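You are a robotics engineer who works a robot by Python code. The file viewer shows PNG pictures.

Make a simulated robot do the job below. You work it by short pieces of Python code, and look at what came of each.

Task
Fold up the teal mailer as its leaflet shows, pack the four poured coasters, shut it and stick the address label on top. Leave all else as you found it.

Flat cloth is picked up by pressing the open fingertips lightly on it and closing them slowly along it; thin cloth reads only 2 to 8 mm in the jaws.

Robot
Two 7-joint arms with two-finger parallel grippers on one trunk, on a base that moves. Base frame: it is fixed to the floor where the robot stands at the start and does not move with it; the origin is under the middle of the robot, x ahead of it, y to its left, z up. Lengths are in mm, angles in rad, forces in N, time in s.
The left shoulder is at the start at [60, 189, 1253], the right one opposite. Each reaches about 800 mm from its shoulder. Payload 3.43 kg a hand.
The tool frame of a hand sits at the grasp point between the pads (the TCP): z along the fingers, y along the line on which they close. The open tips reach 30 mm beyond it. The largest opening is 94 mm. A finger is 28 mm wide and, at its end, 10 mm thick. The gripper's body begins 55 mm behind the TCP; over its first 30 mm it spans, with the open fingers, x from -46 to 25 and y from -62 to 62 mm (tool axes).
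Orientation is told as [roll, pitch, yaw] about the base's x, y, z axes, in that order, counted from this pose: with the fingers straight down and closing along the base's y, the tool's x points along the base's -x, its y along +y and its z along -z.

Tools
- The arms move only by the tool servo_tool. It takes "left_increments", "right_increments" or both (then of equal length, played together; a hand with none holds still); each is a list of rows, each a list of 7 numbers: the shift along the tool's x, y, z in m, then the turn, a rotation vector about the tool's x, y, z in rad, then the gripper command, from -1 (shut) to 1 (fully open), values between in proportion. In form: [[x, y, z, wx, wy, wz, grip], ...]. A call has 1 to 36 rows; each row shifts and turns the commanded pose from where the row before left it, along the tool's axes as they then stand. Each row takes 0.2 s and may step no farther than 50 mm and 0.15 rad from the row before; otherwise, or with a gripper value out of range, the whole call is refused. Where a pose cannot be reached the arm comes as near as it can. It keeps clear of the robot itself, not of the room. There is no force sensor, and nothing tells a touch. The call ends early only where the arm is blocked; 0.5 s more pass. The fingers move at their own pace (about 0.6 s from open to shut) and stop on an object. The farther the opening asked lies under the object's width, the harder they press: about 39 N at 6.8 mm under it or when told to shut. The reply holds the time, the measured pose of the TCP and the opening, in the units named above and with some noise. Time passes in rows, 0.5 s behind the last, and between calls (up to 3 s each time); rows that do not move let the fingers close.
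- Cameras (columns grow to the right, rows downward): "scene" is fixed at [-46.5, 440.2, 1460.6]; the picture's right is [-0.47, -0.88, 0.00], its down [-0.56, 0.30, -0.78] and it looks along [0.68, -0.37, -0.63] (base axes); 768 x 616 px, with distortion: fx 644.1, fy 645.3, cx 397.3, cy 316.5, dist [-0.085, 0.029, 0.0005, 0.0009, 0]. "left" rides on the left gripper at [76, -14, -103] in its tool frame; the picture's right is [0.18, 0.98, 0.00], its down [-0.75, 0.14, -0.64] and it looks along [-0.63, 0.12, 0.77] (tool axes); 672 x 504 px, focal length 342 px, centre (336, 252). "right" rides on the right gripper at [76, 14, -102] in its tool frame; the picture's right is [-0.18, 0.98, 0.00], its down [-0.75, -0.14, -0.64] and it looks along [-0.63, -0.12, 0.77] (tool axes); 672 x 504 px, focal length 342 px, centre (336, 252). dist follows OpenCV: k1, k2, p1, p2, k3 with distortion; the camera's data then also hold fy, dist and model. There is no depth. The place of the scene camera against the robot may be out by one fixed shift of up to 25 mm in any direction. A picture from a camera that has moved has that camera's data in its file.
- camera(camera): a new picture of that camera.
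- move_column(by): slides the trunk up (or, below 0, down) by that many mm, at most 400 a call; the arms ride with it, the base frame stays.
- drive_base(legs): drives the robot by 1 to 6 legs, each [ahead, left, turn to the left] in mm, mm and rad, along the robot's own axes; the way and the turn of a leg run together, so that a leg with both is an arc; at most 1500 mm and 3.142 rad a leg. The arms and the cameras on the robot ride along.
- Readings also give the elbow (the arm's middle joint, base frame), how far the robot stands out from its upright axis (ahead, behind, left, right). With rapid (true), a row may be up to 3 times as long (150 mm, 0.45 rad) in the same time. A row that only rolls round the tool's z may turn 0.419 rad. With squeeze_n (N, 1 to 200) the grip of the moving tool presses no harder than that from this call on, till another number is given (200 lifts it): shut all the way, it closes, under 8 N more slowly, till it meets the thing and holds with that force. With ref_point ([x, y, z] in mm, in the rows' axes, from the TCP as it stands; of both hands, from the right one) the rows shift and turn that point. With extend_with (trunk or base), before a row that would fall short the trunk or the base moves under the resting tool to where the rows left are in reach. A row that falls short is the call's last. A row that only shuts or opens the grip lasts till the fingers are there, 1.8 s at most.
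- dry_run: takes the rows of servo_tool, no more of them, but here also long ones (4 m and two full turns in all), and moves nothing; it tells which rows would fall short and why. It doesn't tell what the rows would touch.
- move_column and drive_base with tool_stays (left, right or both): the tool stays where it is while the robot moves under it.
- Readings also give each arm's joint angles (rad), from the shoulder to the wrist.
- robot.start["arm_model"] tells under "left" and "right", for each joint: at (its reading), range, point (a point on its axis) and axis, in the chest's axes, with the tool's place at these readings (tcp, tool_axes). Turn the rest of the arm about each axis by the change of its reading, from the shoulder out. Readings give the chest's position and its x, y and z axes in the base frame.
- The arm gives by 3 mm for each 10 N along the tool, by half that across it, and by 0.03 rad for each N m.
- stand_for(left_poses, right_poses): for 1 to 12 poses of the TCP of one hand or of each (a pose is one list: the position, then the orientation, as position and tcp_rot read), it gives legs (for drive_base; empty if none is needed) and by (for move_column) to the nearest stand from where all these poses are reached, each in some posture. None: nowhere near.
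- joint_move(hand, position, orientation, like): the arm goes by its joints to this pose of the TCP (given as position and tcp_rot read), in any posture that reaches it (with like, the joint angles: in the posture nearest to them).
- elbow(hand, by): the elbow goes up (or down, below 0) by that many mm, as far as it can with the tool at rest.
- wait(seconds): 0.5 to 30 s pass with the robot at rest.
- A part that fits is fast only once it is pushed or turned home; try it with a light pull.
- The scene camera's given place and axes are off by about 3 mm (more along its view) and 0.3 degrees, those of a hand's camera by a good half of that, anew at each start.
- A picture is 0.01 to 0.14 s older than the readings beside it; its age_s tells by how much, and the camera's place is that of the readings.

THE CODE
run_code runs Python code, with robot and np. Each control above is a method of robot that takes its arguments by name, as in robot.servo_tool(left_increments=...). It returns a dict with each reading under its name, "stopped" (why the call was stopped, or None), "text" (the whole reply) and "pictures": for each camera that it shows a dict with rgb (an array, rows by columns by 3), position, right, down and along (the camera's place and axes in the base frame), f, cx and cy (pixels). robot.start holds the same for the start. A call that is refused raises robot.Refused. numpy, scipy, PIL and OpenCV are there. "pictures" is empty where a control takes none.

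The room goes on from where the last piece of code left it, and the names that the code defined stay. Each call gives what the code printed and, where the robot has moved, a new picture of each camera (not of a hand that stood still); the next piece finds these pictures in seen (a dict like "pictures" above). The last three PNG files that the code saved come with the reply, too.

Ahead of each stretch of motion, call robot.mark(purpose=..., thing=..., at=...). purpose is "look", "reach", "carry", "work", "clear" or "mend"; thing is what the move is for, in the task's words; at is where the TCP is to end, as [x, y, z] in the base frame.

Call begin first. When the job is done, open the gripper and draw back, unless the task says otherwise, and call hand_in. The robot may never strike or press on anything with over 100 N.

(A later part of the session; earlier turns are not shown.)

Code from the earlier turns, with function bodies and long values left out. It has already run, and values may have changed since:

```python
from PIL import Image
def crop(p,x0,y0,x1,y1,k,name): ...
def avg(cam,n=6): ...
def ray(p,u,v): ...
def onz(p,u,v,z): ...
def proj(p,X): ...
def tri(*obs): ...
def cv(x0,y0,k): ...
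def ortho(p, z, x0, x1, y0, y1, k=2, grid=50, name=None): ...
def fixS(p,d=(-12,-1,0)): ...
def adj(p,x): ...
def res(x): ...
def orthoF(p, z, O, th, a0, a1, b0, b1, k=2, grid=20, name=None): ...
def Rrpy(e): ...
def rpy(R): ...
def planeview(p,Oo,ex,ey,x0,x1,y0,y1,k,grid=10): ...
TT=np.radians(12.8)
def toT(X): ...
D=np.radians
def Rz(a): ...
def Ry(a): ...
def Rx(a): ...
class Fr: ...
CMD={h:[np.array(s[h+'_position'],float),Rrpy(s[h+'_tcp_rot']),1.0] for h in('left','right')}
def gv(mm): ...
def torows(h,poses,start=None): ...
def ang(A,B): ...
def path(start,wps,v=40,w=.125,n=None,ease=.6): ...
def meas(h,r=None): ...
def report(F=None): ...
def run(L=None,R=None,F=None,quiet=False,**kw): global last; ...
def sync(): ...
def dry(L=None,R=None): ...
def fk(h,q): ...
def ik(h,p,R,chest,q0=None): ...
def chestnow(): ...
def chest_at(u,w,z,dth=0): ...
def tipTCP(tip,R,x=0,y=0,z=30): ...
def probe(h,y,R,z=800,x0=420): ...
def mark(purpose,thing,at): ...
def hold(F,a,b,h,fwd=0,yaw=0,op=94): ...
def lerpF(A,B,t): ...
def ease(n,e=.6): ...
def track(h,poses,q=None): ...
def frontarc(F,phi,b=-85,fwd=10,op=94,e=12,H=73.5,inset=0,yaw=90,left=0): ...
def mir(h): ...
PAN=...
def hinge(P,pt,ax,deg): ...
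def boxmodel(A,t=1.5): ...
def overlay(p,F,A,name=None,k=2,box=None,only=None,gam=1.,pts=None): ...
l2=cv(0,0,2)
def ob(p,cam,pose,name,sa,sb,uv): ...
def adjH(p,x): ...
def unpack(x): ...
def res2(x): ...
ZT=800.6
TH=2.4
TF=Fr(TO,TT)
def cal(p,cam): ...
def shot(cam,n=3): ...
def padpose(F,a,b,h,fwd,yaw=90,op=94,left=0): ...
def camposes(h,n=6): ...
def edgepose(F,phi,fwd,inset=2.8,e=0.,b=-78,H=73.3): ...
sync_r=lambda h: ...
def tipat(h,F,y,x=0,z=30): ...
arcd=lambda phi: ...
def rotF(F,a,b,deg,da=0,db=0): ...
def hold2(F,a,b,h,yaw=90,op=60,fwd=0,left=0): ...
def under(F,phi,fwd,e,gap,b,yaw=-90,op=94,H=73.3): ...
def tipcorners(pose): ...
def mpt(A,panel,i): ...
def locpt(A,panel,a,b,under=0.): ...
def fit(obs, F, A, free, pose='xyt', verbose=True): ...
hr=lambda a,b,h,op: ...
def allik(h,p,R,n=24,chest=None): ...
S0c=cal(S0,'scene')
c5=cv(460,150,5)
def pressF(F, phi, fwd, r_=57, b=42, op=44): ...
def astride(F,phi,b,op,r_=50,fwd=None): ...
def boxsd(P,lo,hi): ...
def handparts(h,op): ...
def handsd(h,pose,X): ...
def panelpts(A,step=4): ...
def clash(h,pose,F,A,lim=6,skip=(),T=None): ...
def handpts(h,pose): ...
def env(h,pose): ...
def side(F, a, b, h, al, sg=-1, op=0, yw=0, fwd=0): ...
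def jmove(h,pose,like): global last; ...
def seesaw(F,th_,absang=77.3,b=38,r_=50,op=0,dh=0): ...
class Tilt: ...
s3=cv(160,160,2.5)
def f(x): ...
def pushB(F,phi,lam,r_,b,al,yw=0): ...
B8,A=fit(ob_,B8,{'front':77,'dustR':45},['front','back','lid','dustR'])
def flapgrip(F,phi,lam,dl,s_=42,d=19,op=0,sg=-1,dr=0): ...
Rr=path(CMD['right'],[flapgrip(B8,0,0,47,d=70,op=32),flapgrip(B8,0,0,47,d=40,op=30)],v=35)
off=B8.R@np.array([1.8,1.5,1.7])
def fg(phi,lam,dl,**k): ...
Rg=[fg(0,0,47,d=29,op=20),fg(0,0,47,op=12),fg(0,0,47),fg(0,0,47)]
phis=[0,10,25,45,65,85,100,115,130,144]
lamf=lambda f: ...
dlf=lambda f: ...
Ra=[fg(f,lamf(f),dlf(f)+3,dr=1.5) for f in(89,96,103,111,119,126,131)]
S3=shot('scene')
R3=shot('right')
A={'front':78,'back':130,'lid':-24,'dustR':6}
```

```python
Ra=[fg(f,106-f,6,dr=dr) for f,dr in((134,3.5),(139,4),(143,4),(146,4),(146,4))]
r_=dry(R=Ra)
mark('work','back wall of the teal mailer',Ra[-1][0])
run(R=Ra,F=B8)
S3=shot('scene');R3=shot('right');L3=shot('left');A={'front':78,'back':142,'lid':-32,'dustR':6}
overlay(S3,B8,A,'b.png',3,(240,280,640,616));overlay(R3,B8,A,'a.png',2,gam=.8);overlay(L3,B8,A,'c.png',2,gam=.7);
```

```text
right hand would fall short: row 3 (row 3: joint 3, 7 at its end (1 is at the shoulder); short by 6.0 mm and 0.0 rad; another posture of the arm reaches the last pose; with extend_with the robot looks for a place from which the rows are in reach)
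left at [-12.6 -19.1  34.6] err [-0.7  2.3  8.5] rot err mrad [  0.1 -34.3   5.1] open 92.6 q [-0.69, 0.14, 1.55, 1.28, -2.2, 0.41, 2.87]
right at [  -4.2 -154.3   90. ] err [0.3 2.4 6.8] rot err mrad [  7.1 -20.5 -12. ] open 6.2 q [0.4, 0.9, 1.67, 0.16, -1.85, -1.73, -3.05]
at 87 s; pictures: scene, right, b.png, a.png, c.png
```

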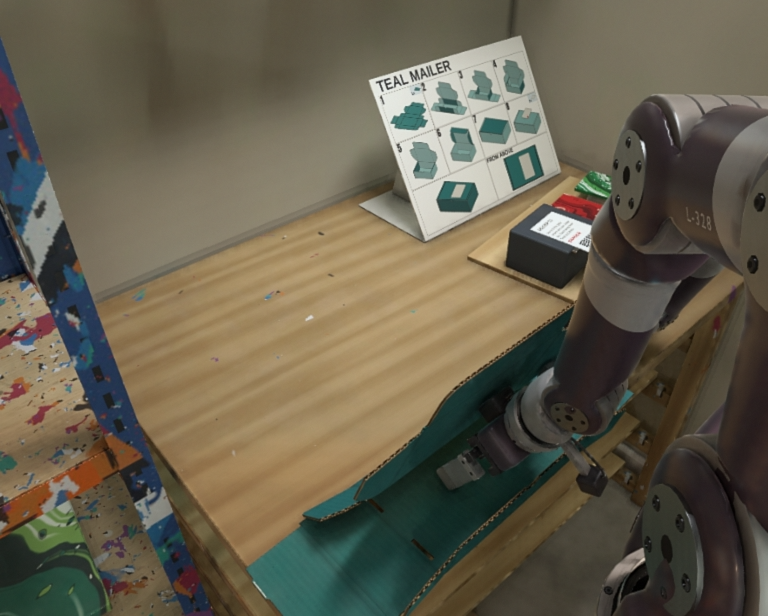

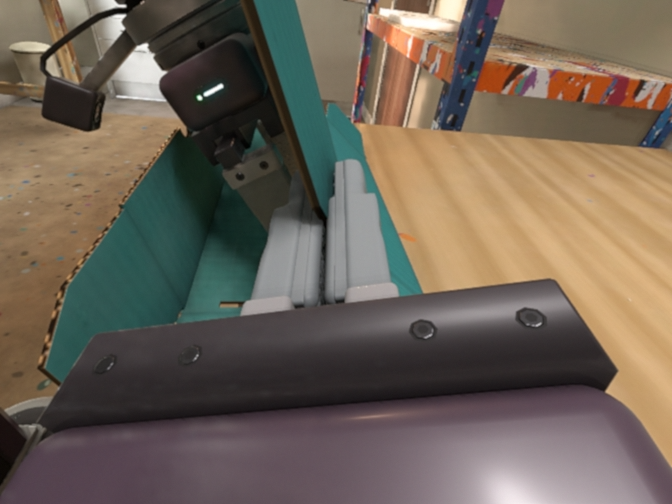

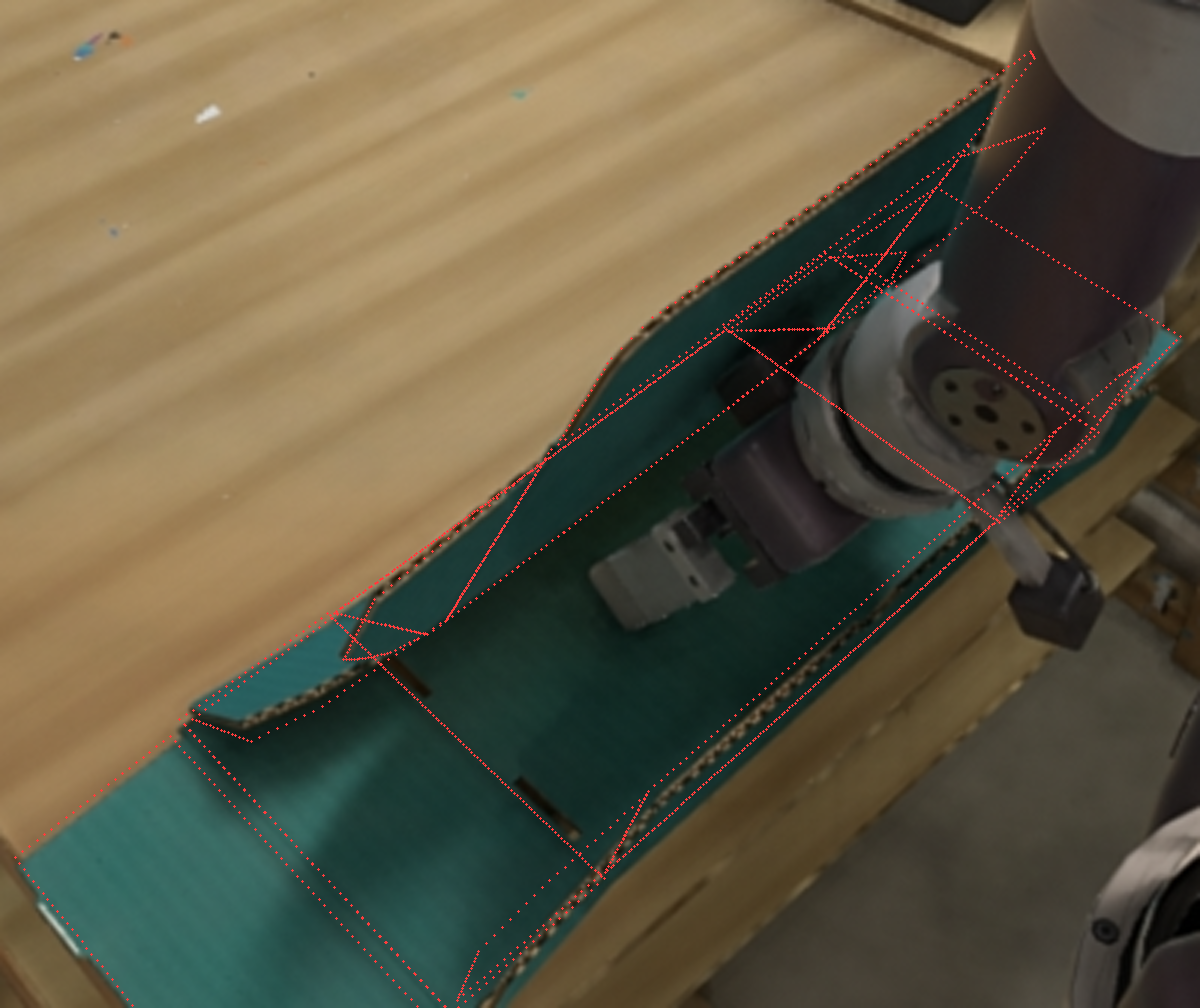

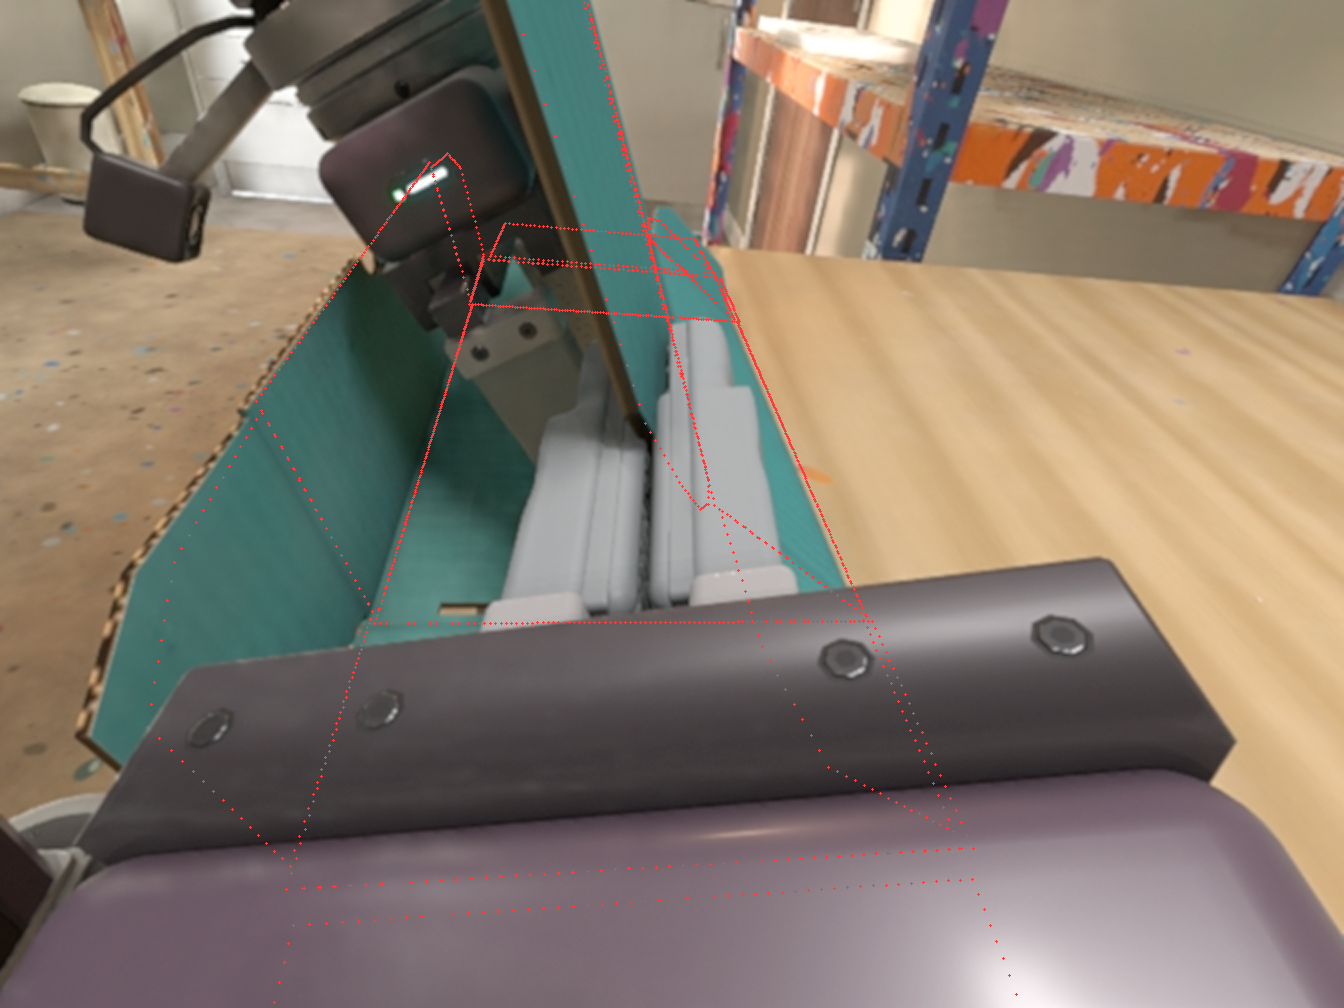

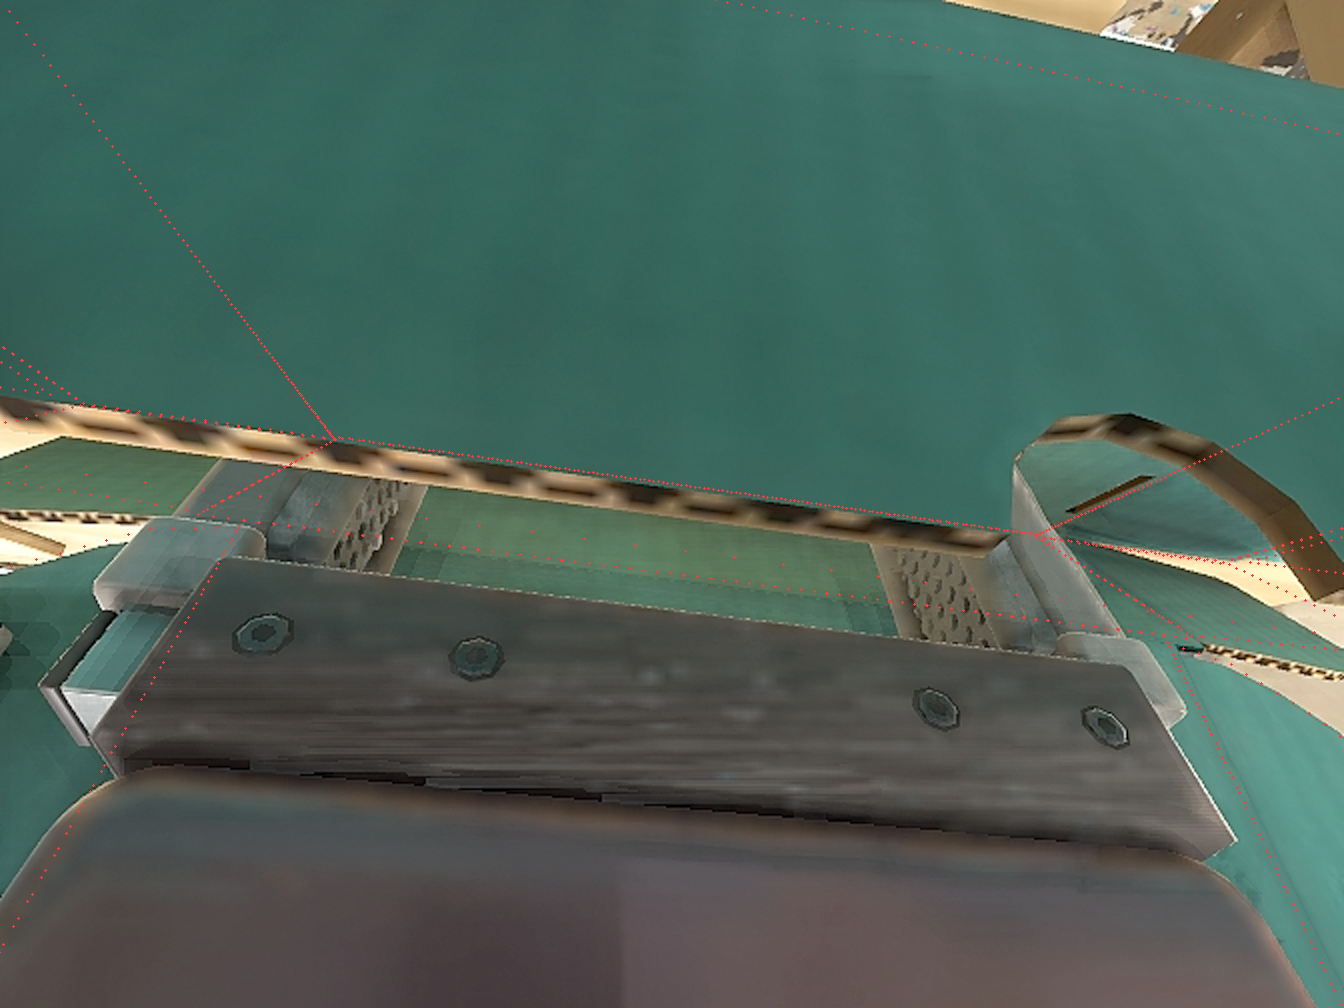

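```python
Ra=[fg(f,ab-f,dl,dr=dr) for f,ab,dl,dr in((142,106,6,4),(133,105,4,4),(122,103,2,3.5),(111,99,0,3),(100,92,2,2.5),(91,85,6,2),(83,78,10,2),(77,71,14,1.5),(74,68,16,1.5))]
Ra+=[(Ra[-1][0],Ra[-1][1],gv(50))]
print([env('right',x)[:2] for x in Ra]);r_=dry(R=Ra)
mark('work','back wall of the teal mailer',Ra[-1][0])
run(R=Ra,F=B8)
S3=shot('scene');R3=shot('right');L3=shot('left');A={'front':78,'back':73,'lid':-6,'dustR':20}
overlay(S3,B8,A,'b.png',2.5,(160,160,640,616));overlay(R3,B8,A,'a.png',2,gam=.8);
```

```text
[(31, 75), (43, 57), (55, 37), (63, 16), (67, 11), (70, 16), (70, 23), (70, 33), (71, 39), (71, 39)]
every row is in reach
left at [-12.1 -19.4  34.7] err [-0.2  2.   8.6] rot err mrad [-0.1 -3.3  5.6] open 92.6 q [-0.68, 0.15, 1.53, 1.29, -2.19, 0.38, 2.85]
right at [  99.9 -152.3  114.5] err [ 0.1  2.5 -2.7] rot err mrad [ 0.9  1.8 -0.6] open 50.1 q [0.3, 0.81, 1.38, 0.46, -1.68, -1.51, -2.28]
at 89 s; pictures: scene, right, b.png, a.png
```

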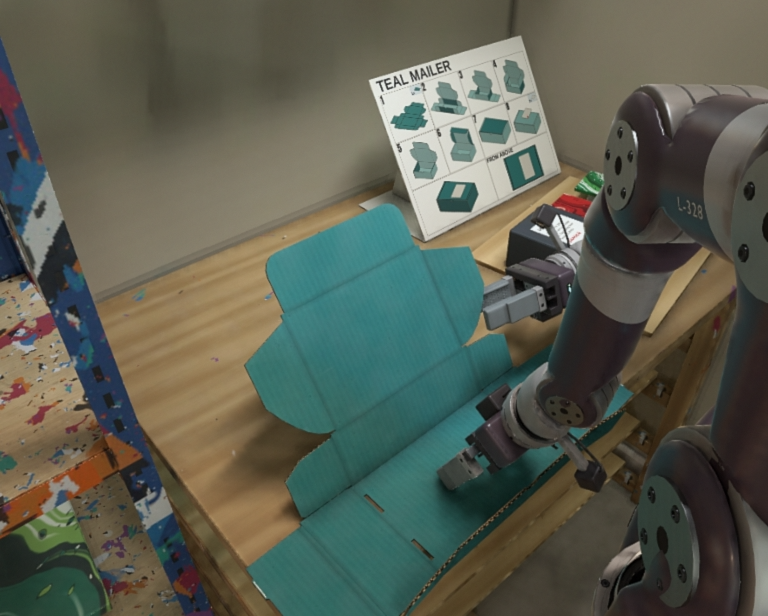

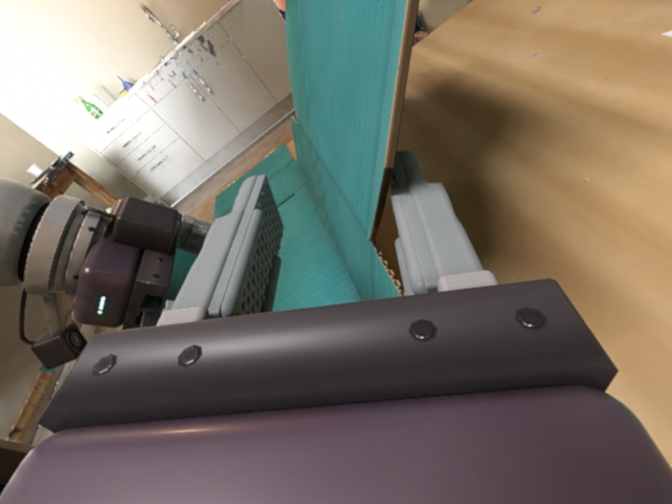

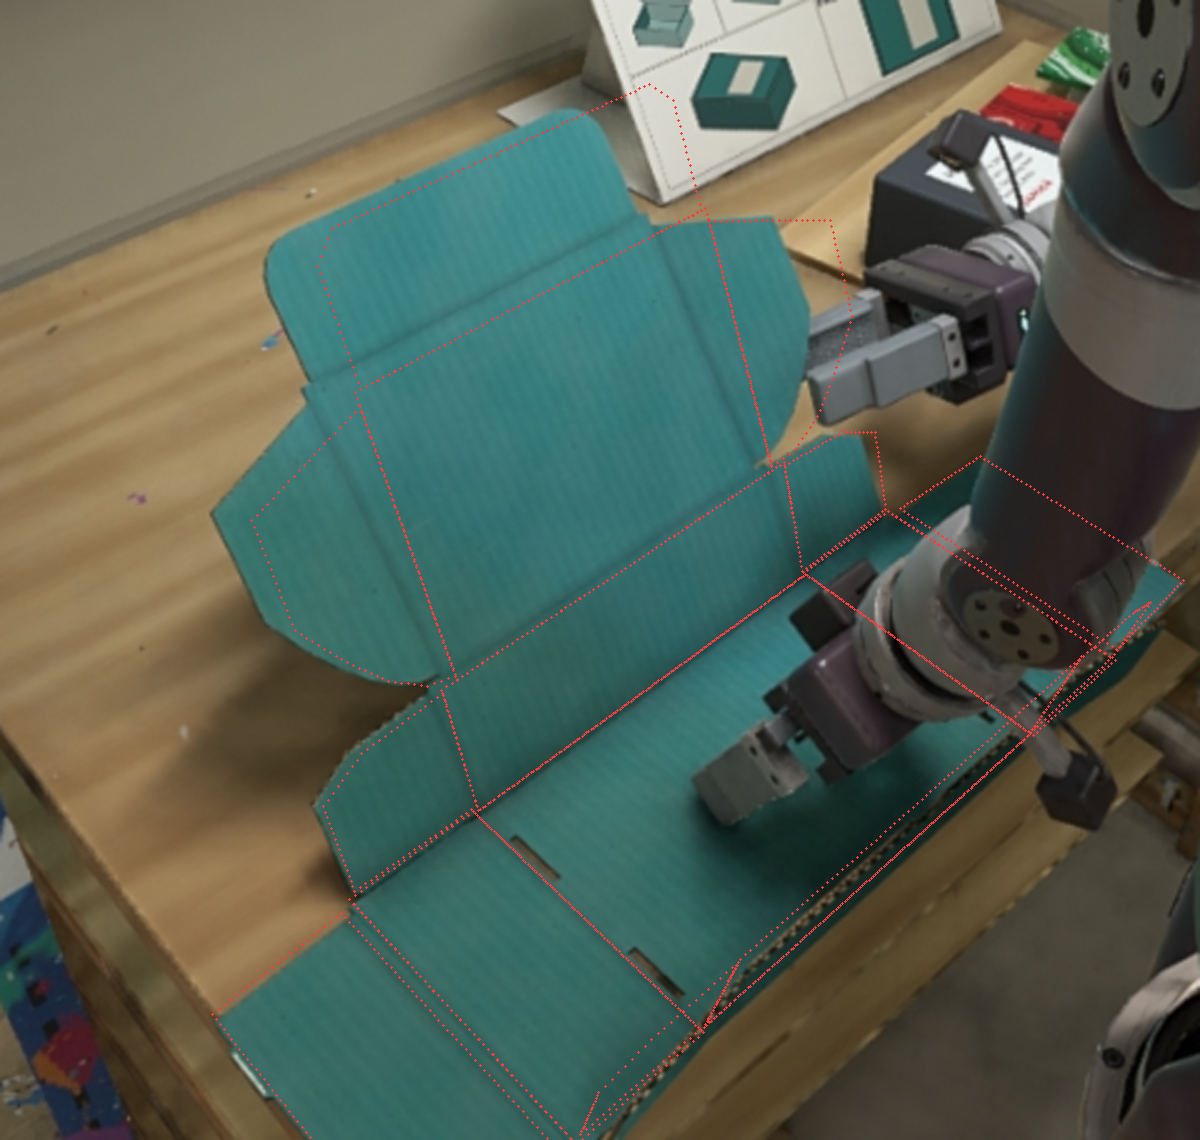

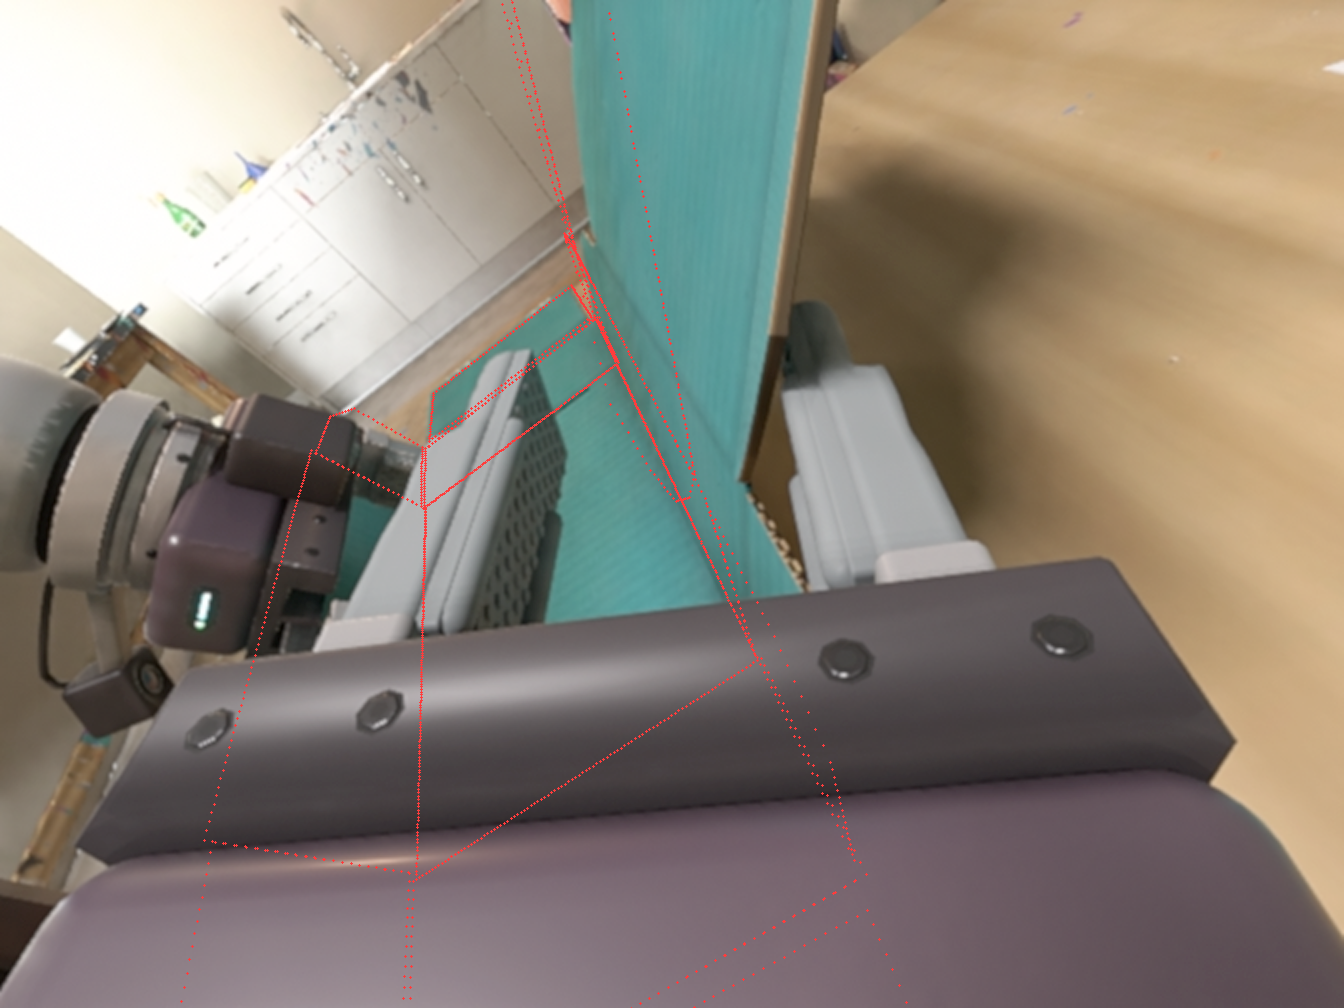

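```python
ob_=[(S3,'inL',70,268,s3(214,1013)),(S3,'beL',131,187,s3(314,803)),(S3,'dustL',269.5,171,s3(212,513)),(S3,'dustR',269.5,-171,s3(771,216)),(S3,'dustR',214,-171,s3(808,308)),(S3,'floor',78.3,116,s3(476,811)),(S3,'lid',297,107,s3(302,388)),(S3,'lid',297,-107,s3(647,214)),(S3,'lid',150,107,s3(440,678)),(S3,'lid',150,-107,s3(755,466)),(S3,'beR',131,-187,s3(860,434)),(R3,'dustR',214,-171,l2(772,335)),(R3,'lid',150,-107,l2(745,482))]
B9,A=fit(ob_,B8,{'front':78,'back':66,'lid':-12,'dustR':15},['back','lid','dustR','beL','beR']);print(TF.inv(B9.o),np.degrees(B9.th-TT))
def earframe(wall,phi):
    s_=1 if wall=='back' else -1;f=D(phi)
    return np.array([76*s_,0,TH/2]),np.array([s_*np.cos(f),0,np.sin(f)]),np.array([-s_*np.sin(f),0,np.cos(f)])
def earpush(F,wall,sg,phi,psi,rho,rh,R,nrear=None,gap=0):
    # the finger nearer the box's middle pushes the ear; the other one stays nrear behind the wall (None: shut)
    o,er,n=earframe(wall,phi);ps=D(psi);eb=np.array([0,sg,0]);e=eb*np.cos(ps)+n*np.sin(ps);m=eb*np.sin(ps)-n*np.cos(ps)
    Rl=F.R.T@R;y=Rl[:,1]*np.sign(Rl[:,1]@n);hw=9 if nrear is None else 4.5
    K=np.array([Rl[:,0]*x+y*w for x in(-13.5,13.5) for w in(-hw,hw)])
    c=o+eb*115.5+er*rh+e*rho+m*(TH/2+gap-(K@m).min())
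    if nrear is None: return (tipTCP(F.p(c),R),R,-1.)
    op=np.clip(((c-y*5-o)@n+nrear)/(y@n),0,94)
    return (tipTCP(F.p(c-y*(5+op/2)),R),R,gv(op))
def sR(F,al,roll,sg=-1,yw=0): return side(F,0,0,0,al,sg,yw=yw,fwd=roll)[1]
PB=A['back']-1
K_=[(-8,48,42,20,-18,8,6),(12,48,40,20,-16,14,0),(35,49,37,20,-14,18,0),(60,50,34,19,-13,22,0),(85,50,32,18,-13,22,0),(110,51,31,17,-14,18,0),(130,52,31,16,-17,11,0),(143,52,31,15,-20,4,0),(152,52,31,15,-22,0,0)]
earB=[earpush(B9,'back',-1,PB,ps,rho,rh,sR(B9,al,ro),nr,gp) for ps,rho,rh,al,ro,nr,gp in K_]
Hold=hold(B9,8,52,-6.5,0,op=84)
for k,x,q in zip(K_,earB,track('right',earB)):
    AA=dict(A,back=PB,beR=max(0,k[0]));print(k[0],B9.inv(x[0]+x[1]@[0,0,30]),round((x[2]+1)*47),env('right',x)[:2],clash('right',x,B9,AA,6),np.round(q[4:],2).tolist())
```

```text
shift [-3.3  0.7 -0. ] rot [-0.   0.  -0.2] {'back': np.float64(59.2), 'lid': np.float64(-6.2), 'dustR': np.float64(23.7), 'beL': np.float64(1.2), 'beR': np.float64(-0.9)} res [ 1.4  1.5  0.4 -1.1 -1.5 -2.1  0.2 -1.1  1.5  0.1  0.8  0.2  0.1  0.3
 -1.3  0.5 -0.6 -2.5 -0.7  0.3  0.  -0.3  0.   0.7 -0.8 -7.8]
[  47.  -268.3    0. ] 1.1993363525909855
-8 [ 120.3 -161.1   24.5] 0 (3, -34) [] [-2.11, -1.62, -2.12, 0.0]
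12 [ 106.4 -164.5   32.6] 10 (12, -19) [('f-', 'beR', 1), ('F-', 'beR', 3)] [-2.12, -1.59, -2.21, 0.0]
35 [ 100.5 -161.7   37.5] 34 (17, -9) [('f-', 'beR', 1)] [-2.11, -1.57, -2.26, 0.0]
60 [  94.8 -148.5   42.7] 59 (20, -2) [('f-', 'beR', 1)] [-2.08, -1.55, -2.31, 0.0]
85 [  90.2 -125.9   45.4] 70 (22, 1) [('f-', 'beR', 1)] [-2.03, -1.52, -2.33, 0.0]
110 [  87.1 -102.8   44.5] 66 (19, 7) [('f-', 'beR', 1)] [-1.99, -1.5, -2.33, 0.0]
130 [ 85.  -85.7  41.3] 51 (14, 3) [('F+', 'back', 5), ('f-', 'beR', 1), ('F+', 'beR', 5)] [-1.95, -1.5, -2.29, 0.0]
143 [ 83.7 -76.8  38.4] 35 (8, 10) [('f+', 'back', 0), ('F+', 'back', -1), ('f-', 'beR', 1), ('F+', 'beR', -1), ('cam', 'dustR', 2)] [-1.93, -1.51, -2.24, 0.0]
152 [ 83.6 -72.1  36.5] 25 (6, 16) [('f+', 'back', -2), ('F+', 'back', -3), ('f+', 'beR', 6), ('f-', 'beR', 1), ('F+', 'beR', -4), ('cam', 'dustR', -2)] [-1.93, -1.51, -2.2, 0.0]
at 89 s; pictures: none, as the robot has not moved
```

```python
LAB=np.array([TF.inv(onz(S0c,*c5(*uv),ZT+79)) for uv in((352,400),(460,307),(768,420),(667,522))]);print(LAB,np.linalg.norm(LAB-np.roll(LAB,1,0),axis=1))
B9=rotF(B8,0,0,-.2,da=-1.5,db=.4);PB=61
A=dict(A,back=61,lid=-8,beL=0,beR=0)
K_=[(-9,48,43,38,-14,8,6),(12,48,41,36,-14,14,0),(35,49,37,33,-13,18,0),(60,50,34,28,-13,22,0),(85,50,32,23,-13,22,0),(110,49,32,19,-14,18,0),(130,48,32,17,-15,12,0),(143,48,33,16,-17,6,0),(152,48,33,16,-18,2,0)]
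earB=[earpush(B9,'back',-1,PB,ps,rho,rh,sR(B9,al,ro),nr,gp) for ps,rho,rh,al,ro,nr,gp in K_]
for k,x,q in zip(K_,earB,track('right',earB)):
    AA=dict(A,back=PB,beR=max(0,k[0]));print(k[0],B9.inv(x[0]+x[1]@[0,0,30]),round((x[2]+1)*47),env('right',x)[:2],clash('right',x,B9,AA,6),np.round(q[4:],2).tolist())
p,R,g=CMD['right']
app=path(CMD['right'],[(p-R[:,2]*42,R,gv(40)),side(B9,128,-196,62,30,fwd=-16,op=6),earB[0]],v=30)
for x in app: print(B9.inv(x[0]+x[1]@[0,0,30]),env('right',x)[:2],clash('right',x,B9,A,6))
KF=[(-18,50,46,24,8,8,6),(5,50,44,24,8,14,0),(30,50,42,24,8,18,0),(58,50,40,24,8,22,0),(85,50,38,24,8,22,0),(110,50,38,24,9,18,0),(130,50,38,24,10,12,0),(143,50,38,24,11,6,0),(152,50,38,24,12,2,0)]
earF=[earpush(B9,'front',-1,78,ps,rho,rh,sR(B9,al,ro),nr,gp) for ps,rho,rh,al,ro,nr,gp in KF]
for k,x,q in zip(KF,earF,track('right',earF,track('right',earB)[-1,:7])):
    AA=dict(A,beR=75,feR=max(-6,k[0]));print(k[0],B9.inv(x[0]+x[1]@[0,0,30]),round((x[2]+1)*47),env('right',x)[:2],clash('right',x,B9,AA,6),np.round(q,2).tolist())
```

```text
[[ 282.7 -656.9   79. ]
 [ 298.1 -734.    79. ]
 [ 183.9 -753.6   79. ]
 [ 169.7 -676.4   79. ]] [114.7  78.6 115.8  78.5]
-9 [ 119.4 -160.9   27.8] 0 (14, 32) [('F-', 'beR', 6)] [-2.31, -1.41, -2.11, 0.0]
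12 [ 105.2 -164.5   34.8] 10 (20, 30) [('f-', 'beR', 1), ('F-', 'beR', 2)] [-2.29, -1.41, -2.16, 0.0]
35 [  98.6 -162.2   37.8] 33 (20, 26) [('f-', 'beR', 1)] [-2.25, -1.42, -2.21, 0.0]
60 [  92.1 -149.6   41.8] 57 (21, 22) [('f-', 'beR', 0)] [-2.18, -1.45, -2.25, 0.0]
85 [  87.  -127.    44.1] 69 (21, 19) [('f-', 'beR', 1)] [-2.09, -1.47, -2.29, 0.0]
110 [  85.1 -104.1   43.6] 63 (20, 12) [('f-', 'beR', 1)] [-2.01, -1.49, -2.3, 0.0]
130 [ 84.8 -88.5  41. ] 49 (16, 6) [('f-', 'beR', 1)] [-1.96, -1.49, -2.29, 0.0]
143 [ 84.7 -80.1  39.4] 35 (12, 6) [('f+', 'back', 2), ('F+', 'back', 1), ('f-', 'beR', 1), ('F+', 'beR', 1), ('cam', 'dustR', 3)] [-1.94, -1.5, -2.26, 0.0]
152 [ 84.6 -75.7  38. ] 25 (10, 10) [('f+', 'back', -1), ('F+', 'back', -2), ('f+', 'beR', 5), ('f-', 'beR', 1), ('F+', 'beR', -3), ('cam', 'dustR', -1)] [-1.94, -1.5, -2.25, 0.0]
[ 105.3 -141.1  116.3] (73, 39) [('f+', 'dustR', 0)]
[  99.2 -164.8  118.4] (75, 39) []
[  99.4 -172.8  113.8] (77, 35) []
[ 107.9 -181.   103.2] (75, 31) []
[ 119.1 -188.6   88.8] (70, 24) []
[ 127.2 -194.1   72.5] (56, 17) []
[ 127.3 -193.4   55.3] (40, 18) []
[ 122.8 -173.3   37.4] (23, 26) []
[ 119.4 -160.9   27.8] (14, 32) [('F-', 'beR', 6)]
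-18 [-117.1 -159.2   39.8] 0 (99, 191) [] [0.59, 0.5, 1.63, 0.81, -2.28, -1.28, -2.97, 50.21]
5 [ -95.8 -165.9   42.6] 6 (60, 170) [('f+', 'feR', 1), ('F+', 'feR', 5)] [0.58, 0.52, 1.63, 0.75, -2.25, -1.3, -2.97, 37.39]
30 [ -87.7 -163.1   43.1] 31 (60, 163) [('f+', 'feR', 1)] [0.55, 0.52, 1.63, 0.74, -2.23, -1.3, -2.97, 33.68]
58 [ -79.5 -149.4   43.7] 55 (34, 157) [('f+', 'feR', 2)] [0.5, 0.51, 1.63, 0.75, -2.17, -1.29, -2.97, 32.23]
85 [ -73.6 -127.    43.3] 66 (35, 156) [('f+', 'feR', 1)] [0.42, 0.51, 1.63, 0.77, -2.1, -1.26, -2.97, 33.39]
110 [ -71.3 -105.6   43. ] 63 (35, 160) [('f+', 'feR', 2)] [0.34, 0.5, 1.63, 0.78, -2.03, -1.24, -2.97, 39.66]
130 [-71.2 -89.5  42.2] 50 (33, 165) [('f+', 'feR', 1)] [0.28, 0.5, 1.63, 0.79, -1.98, -1.23, -2.97, 45.85]
143 [-71.6 -80.3  41.4] 37 (34, 169) [('f-', 'front', 6), ('F-', 'front', 5), ('f+', 'feR', 2), ('F-', 'feR', 5)] [0.24, 0.5, 1.63, 0.78, -1.95, -1.22, -2.97, 51.14]
152 [-72.5 -75.   40.8] 27 (33, 173) [('f-', 'front', 2), ('F-', 'front', 2), ('f+', 'feR', 1), ('f-', 'feR', 6), ('F-', 'feR', 2)] [0.22, 0.5, 1.63, 0.78, -1.94, -1.22, -2.97, 56.22]
at 89 s; pictures: none, as the robot has not moved
```

```python
import inspect
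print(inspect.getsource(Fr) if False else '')
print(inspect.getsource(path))
print(PAN)
report(B9)
for nm in ['app','earB']:
    print(nm)
    for x in globals()[nm]:
        Rl=B9.R.T@x[1]
        print(B9.inv(x[0]).round(0),'tip',B9.inv(x[0]+x[1]@[0,0,30]).round(0),'z',Rl[:,2].round(2),'y',Rl[:,1].round(2),'op',round((x[2]+1)*47))
ps=shot('scene');pr=shot('right');pl=shot('left')
overlay(ps,B9,A,'a.png',k=2.5,box=(160,160,640,616))
overlay(pr,B9,A,'b.png',k=2)
Image.fromarray(ps['rgb']).resize((1536,1232),Image.BICUBIC).save('c.png')
```

```text
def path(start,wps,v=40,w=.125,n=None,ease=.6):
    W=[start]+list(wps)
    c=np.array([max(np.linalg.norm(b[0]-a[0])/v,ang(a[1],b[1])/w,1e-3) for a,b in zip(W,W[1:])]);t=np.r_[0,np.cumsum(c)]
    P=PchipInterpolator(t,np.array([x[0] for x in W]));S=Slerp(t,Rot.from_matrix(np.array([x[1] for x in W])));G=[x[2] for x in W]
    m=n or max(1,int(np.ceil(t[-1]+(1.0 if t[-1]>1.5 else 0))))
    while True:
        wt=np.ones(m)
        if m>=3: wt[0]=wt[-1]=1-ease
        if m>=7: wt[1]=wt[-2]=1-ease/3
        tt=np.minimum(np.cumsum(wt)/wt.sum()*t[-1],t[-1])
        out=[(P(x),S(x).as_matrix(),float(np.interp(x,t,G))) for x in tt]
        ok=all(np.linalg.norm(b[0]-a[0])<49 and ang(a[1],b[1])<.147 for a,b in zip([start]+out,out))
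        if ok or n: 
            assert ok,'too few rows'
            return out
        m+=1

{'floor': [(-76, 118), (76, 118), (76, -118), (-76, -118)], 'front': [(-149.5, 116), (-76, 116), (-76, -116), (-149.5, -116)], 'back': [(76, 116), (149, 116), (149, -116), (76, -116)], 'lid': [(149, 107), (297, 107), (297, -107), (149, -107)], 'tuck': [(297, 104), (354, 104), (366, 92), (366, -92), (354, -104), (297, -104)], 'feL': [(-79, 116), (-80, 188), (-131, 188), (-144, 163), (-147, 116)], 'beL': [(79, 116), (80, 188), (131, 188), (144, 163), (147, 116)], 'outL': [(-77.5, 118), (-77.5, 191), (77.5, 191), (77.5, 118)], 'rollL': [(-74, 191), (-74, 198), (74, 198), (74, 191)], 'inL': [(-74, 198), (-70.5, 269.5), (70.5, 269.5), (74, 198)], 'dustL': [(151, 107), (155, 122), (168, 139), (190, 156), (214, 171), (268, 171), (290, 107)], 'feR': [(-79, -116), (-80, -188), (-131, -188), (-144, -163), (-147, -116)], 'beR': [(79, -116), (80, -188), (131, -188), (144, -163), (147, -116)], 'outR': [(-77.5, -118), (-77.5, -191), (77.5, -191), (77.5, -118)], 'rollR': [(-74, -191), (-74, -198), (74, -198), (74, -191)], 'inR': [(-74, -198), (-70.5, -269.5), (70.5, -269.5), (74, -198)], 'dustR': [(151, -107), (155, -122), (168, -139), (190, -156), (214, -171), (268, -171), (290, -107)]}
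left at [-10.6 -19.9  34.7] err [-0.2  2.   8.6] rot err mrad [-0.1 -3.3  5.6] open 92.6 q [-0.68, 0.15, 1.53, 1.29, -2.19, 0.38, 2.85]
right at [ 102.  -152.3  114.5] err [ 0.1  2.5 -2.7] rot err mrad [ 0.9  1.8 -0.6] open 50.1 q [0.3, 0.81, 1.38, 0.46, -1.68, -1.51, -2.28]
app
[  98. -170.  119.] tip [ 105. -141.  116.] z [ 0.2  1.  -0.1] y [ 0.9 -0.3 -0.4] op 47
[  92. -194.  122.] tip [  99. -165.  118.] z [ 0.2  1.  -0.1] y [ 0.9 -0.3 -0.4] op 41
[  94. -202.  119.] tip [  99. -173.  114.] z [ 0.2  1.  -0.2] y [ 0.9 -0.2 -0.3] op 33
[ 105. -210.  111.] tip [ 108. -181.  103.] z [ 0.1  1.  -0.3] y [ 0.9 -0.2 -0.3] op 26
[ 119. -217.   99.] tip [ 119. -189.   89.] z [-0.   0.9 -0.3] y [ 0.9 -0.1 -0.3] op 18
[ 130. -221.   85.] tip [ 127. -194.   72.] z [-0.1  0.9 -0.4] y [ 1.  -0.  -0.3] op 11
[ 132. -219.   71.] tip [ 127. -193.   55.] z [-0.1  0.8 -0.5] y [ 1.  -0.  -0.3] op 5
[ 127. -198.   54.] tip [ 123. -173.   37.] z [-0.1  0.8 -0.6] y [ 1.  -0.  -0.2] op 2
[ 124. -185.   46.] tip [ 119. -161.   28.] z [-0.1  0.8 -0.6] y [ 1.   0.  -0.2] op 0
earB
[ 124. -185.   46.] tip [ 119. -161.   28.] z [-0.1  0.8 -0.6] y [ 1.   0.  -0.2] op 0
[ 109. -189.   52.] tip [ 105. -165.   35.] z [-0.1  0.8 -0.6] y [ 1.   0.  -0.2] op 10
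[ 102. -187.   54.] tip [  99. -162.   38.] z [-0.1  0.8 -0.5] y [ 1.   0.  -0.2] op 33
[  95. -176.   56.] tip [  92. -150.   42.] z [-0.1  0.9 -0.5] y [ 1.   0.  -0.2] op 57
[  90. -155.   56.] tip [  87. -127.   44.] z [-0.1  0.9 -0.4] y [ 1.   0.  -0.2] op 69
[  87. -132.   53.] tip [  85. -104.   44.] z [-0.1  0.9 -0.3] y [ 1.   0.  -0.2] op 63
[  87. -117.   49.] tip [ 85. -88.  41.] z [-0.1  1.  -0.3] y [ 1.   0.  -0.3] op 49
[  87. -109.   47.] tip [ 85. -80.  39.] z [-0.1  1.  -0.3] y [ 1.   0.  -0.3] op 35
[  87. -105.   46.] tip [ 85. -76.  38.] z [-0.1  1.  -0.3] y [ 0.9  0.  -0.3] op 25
at 89 s; pictures: a.png, b.png, c.png
```

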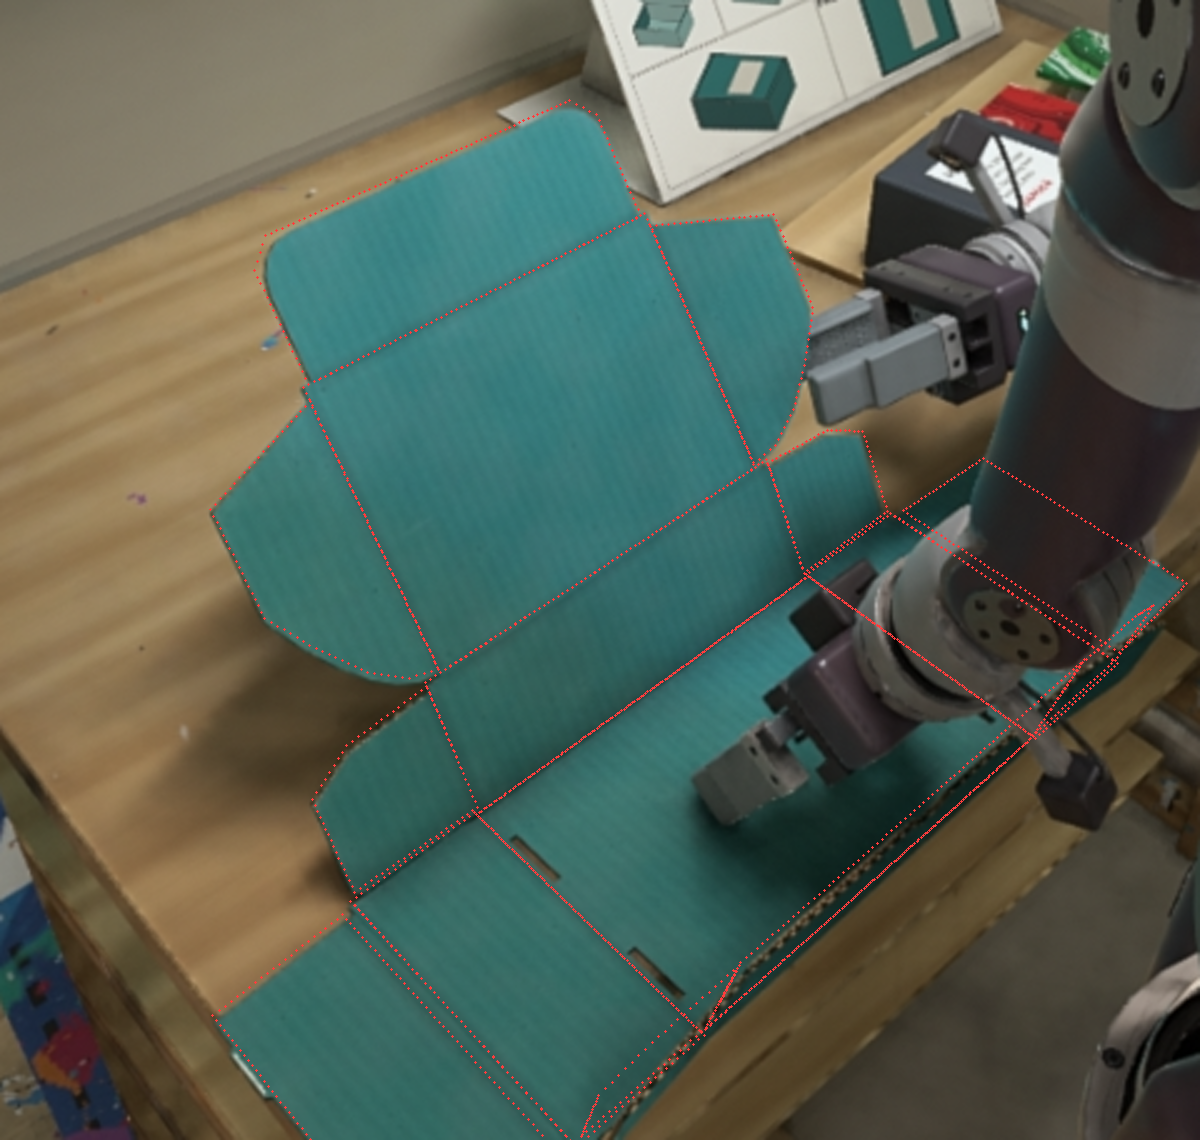

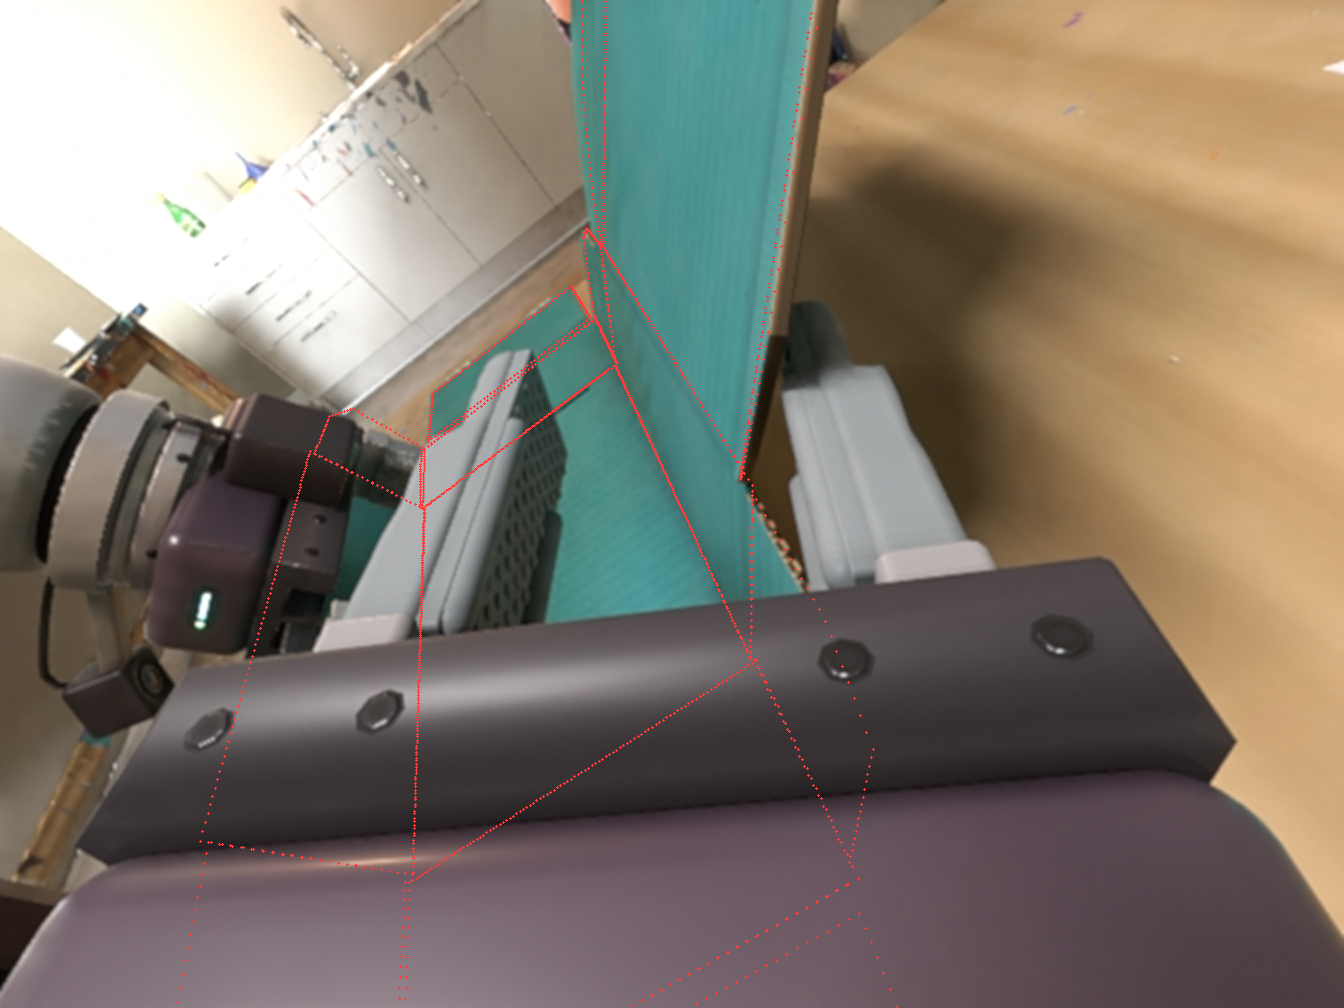

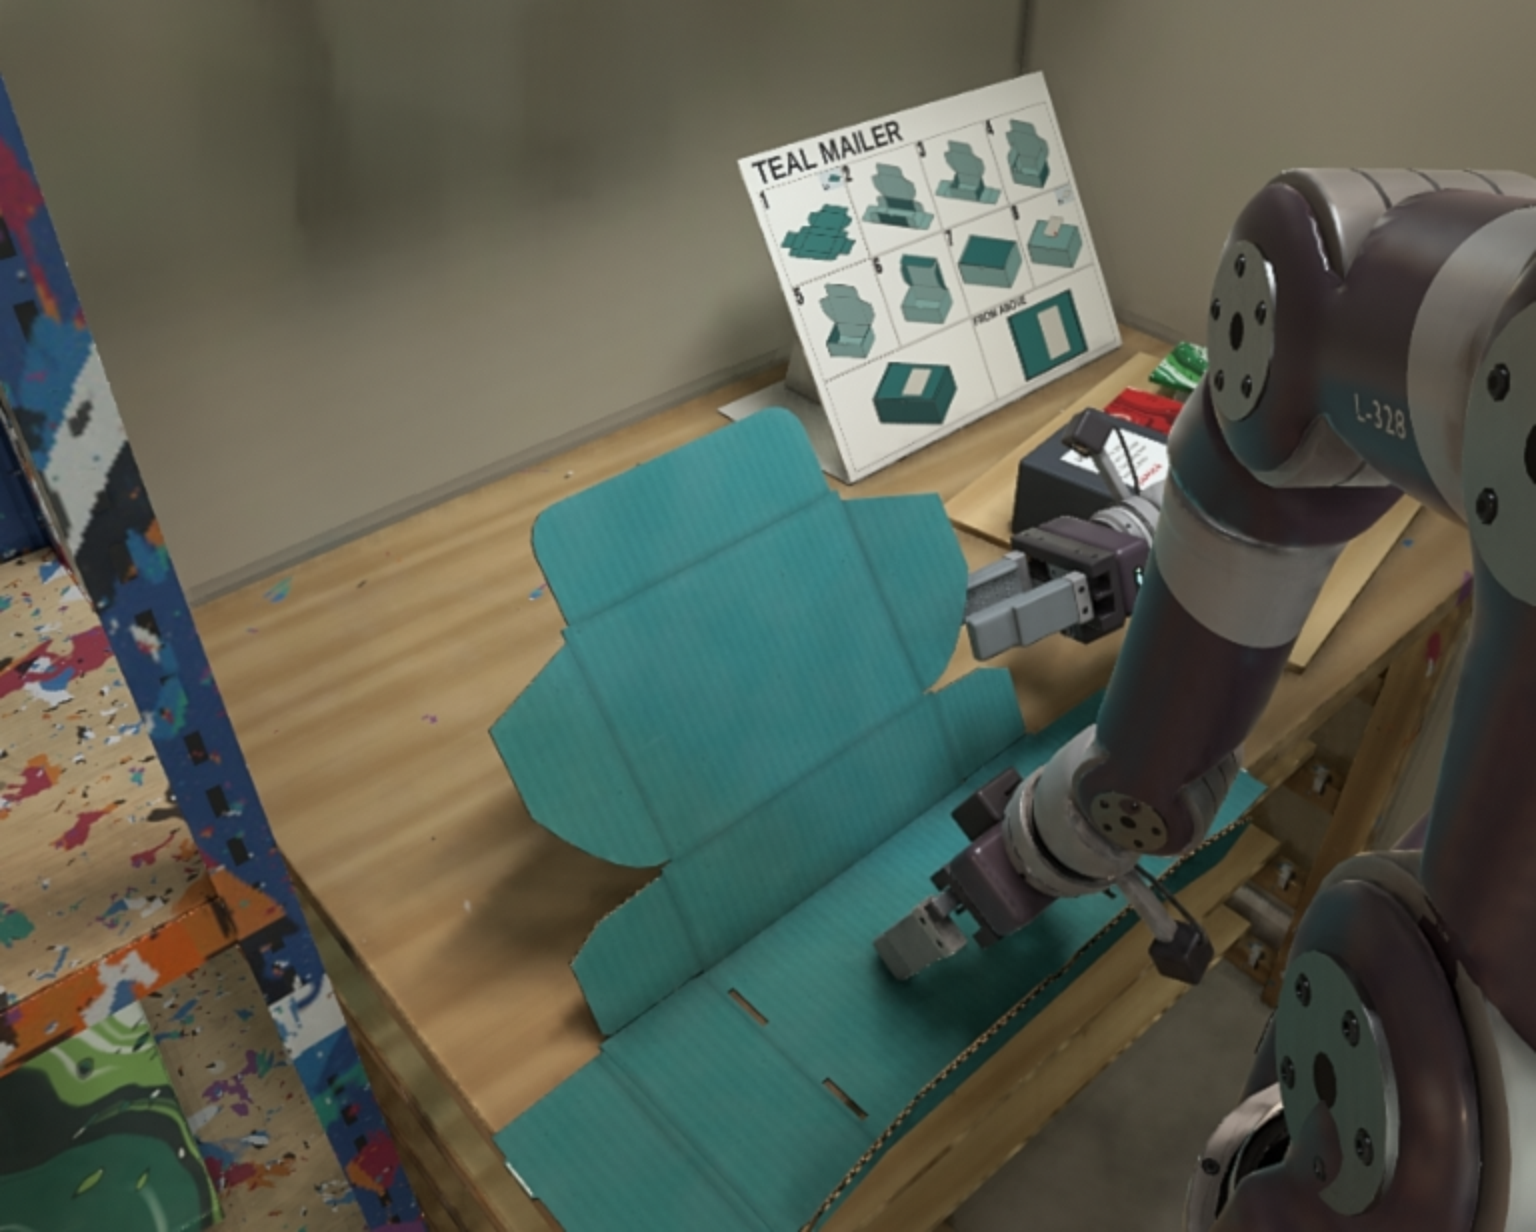

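```python
P1=path(tuple(CMD['right']),app[1:7],v=30)
r_=dry(R=P1+path(P1[-1],app[7:]+earB[1:],v=20))
print(len(P1))
for x in P1: print(B9.inv(x[0]).round(0),clash('right',x,B9,A,lim=4),clash('right',x,B9,{**A,'back':55},lim=2),env('right',x))
```

```text
every row is in reach
8
[  98. -170.  119.] [('f+', 'dustR', 1)] [('f+', 'dustR', -3)] (73, 39, 443)
[  92. -191.  121.] [] [] (75, 39, 464)
[  94. -201.  119.] [] [] (77, 36, 472)
[ 103. -209.  112.] [] [] (76, 32, 475)
[ 117. -215.  102.] [] [] (71, 26, 478)
[ 128. -221.   89.] [] [] (60, 18, 480)
[ 131. -220.   77.] [] [] (47, 17, 480)
[ 132. -219.   71.] [] [] (40, 18, 478)
at 89 s; pictures: scene
```

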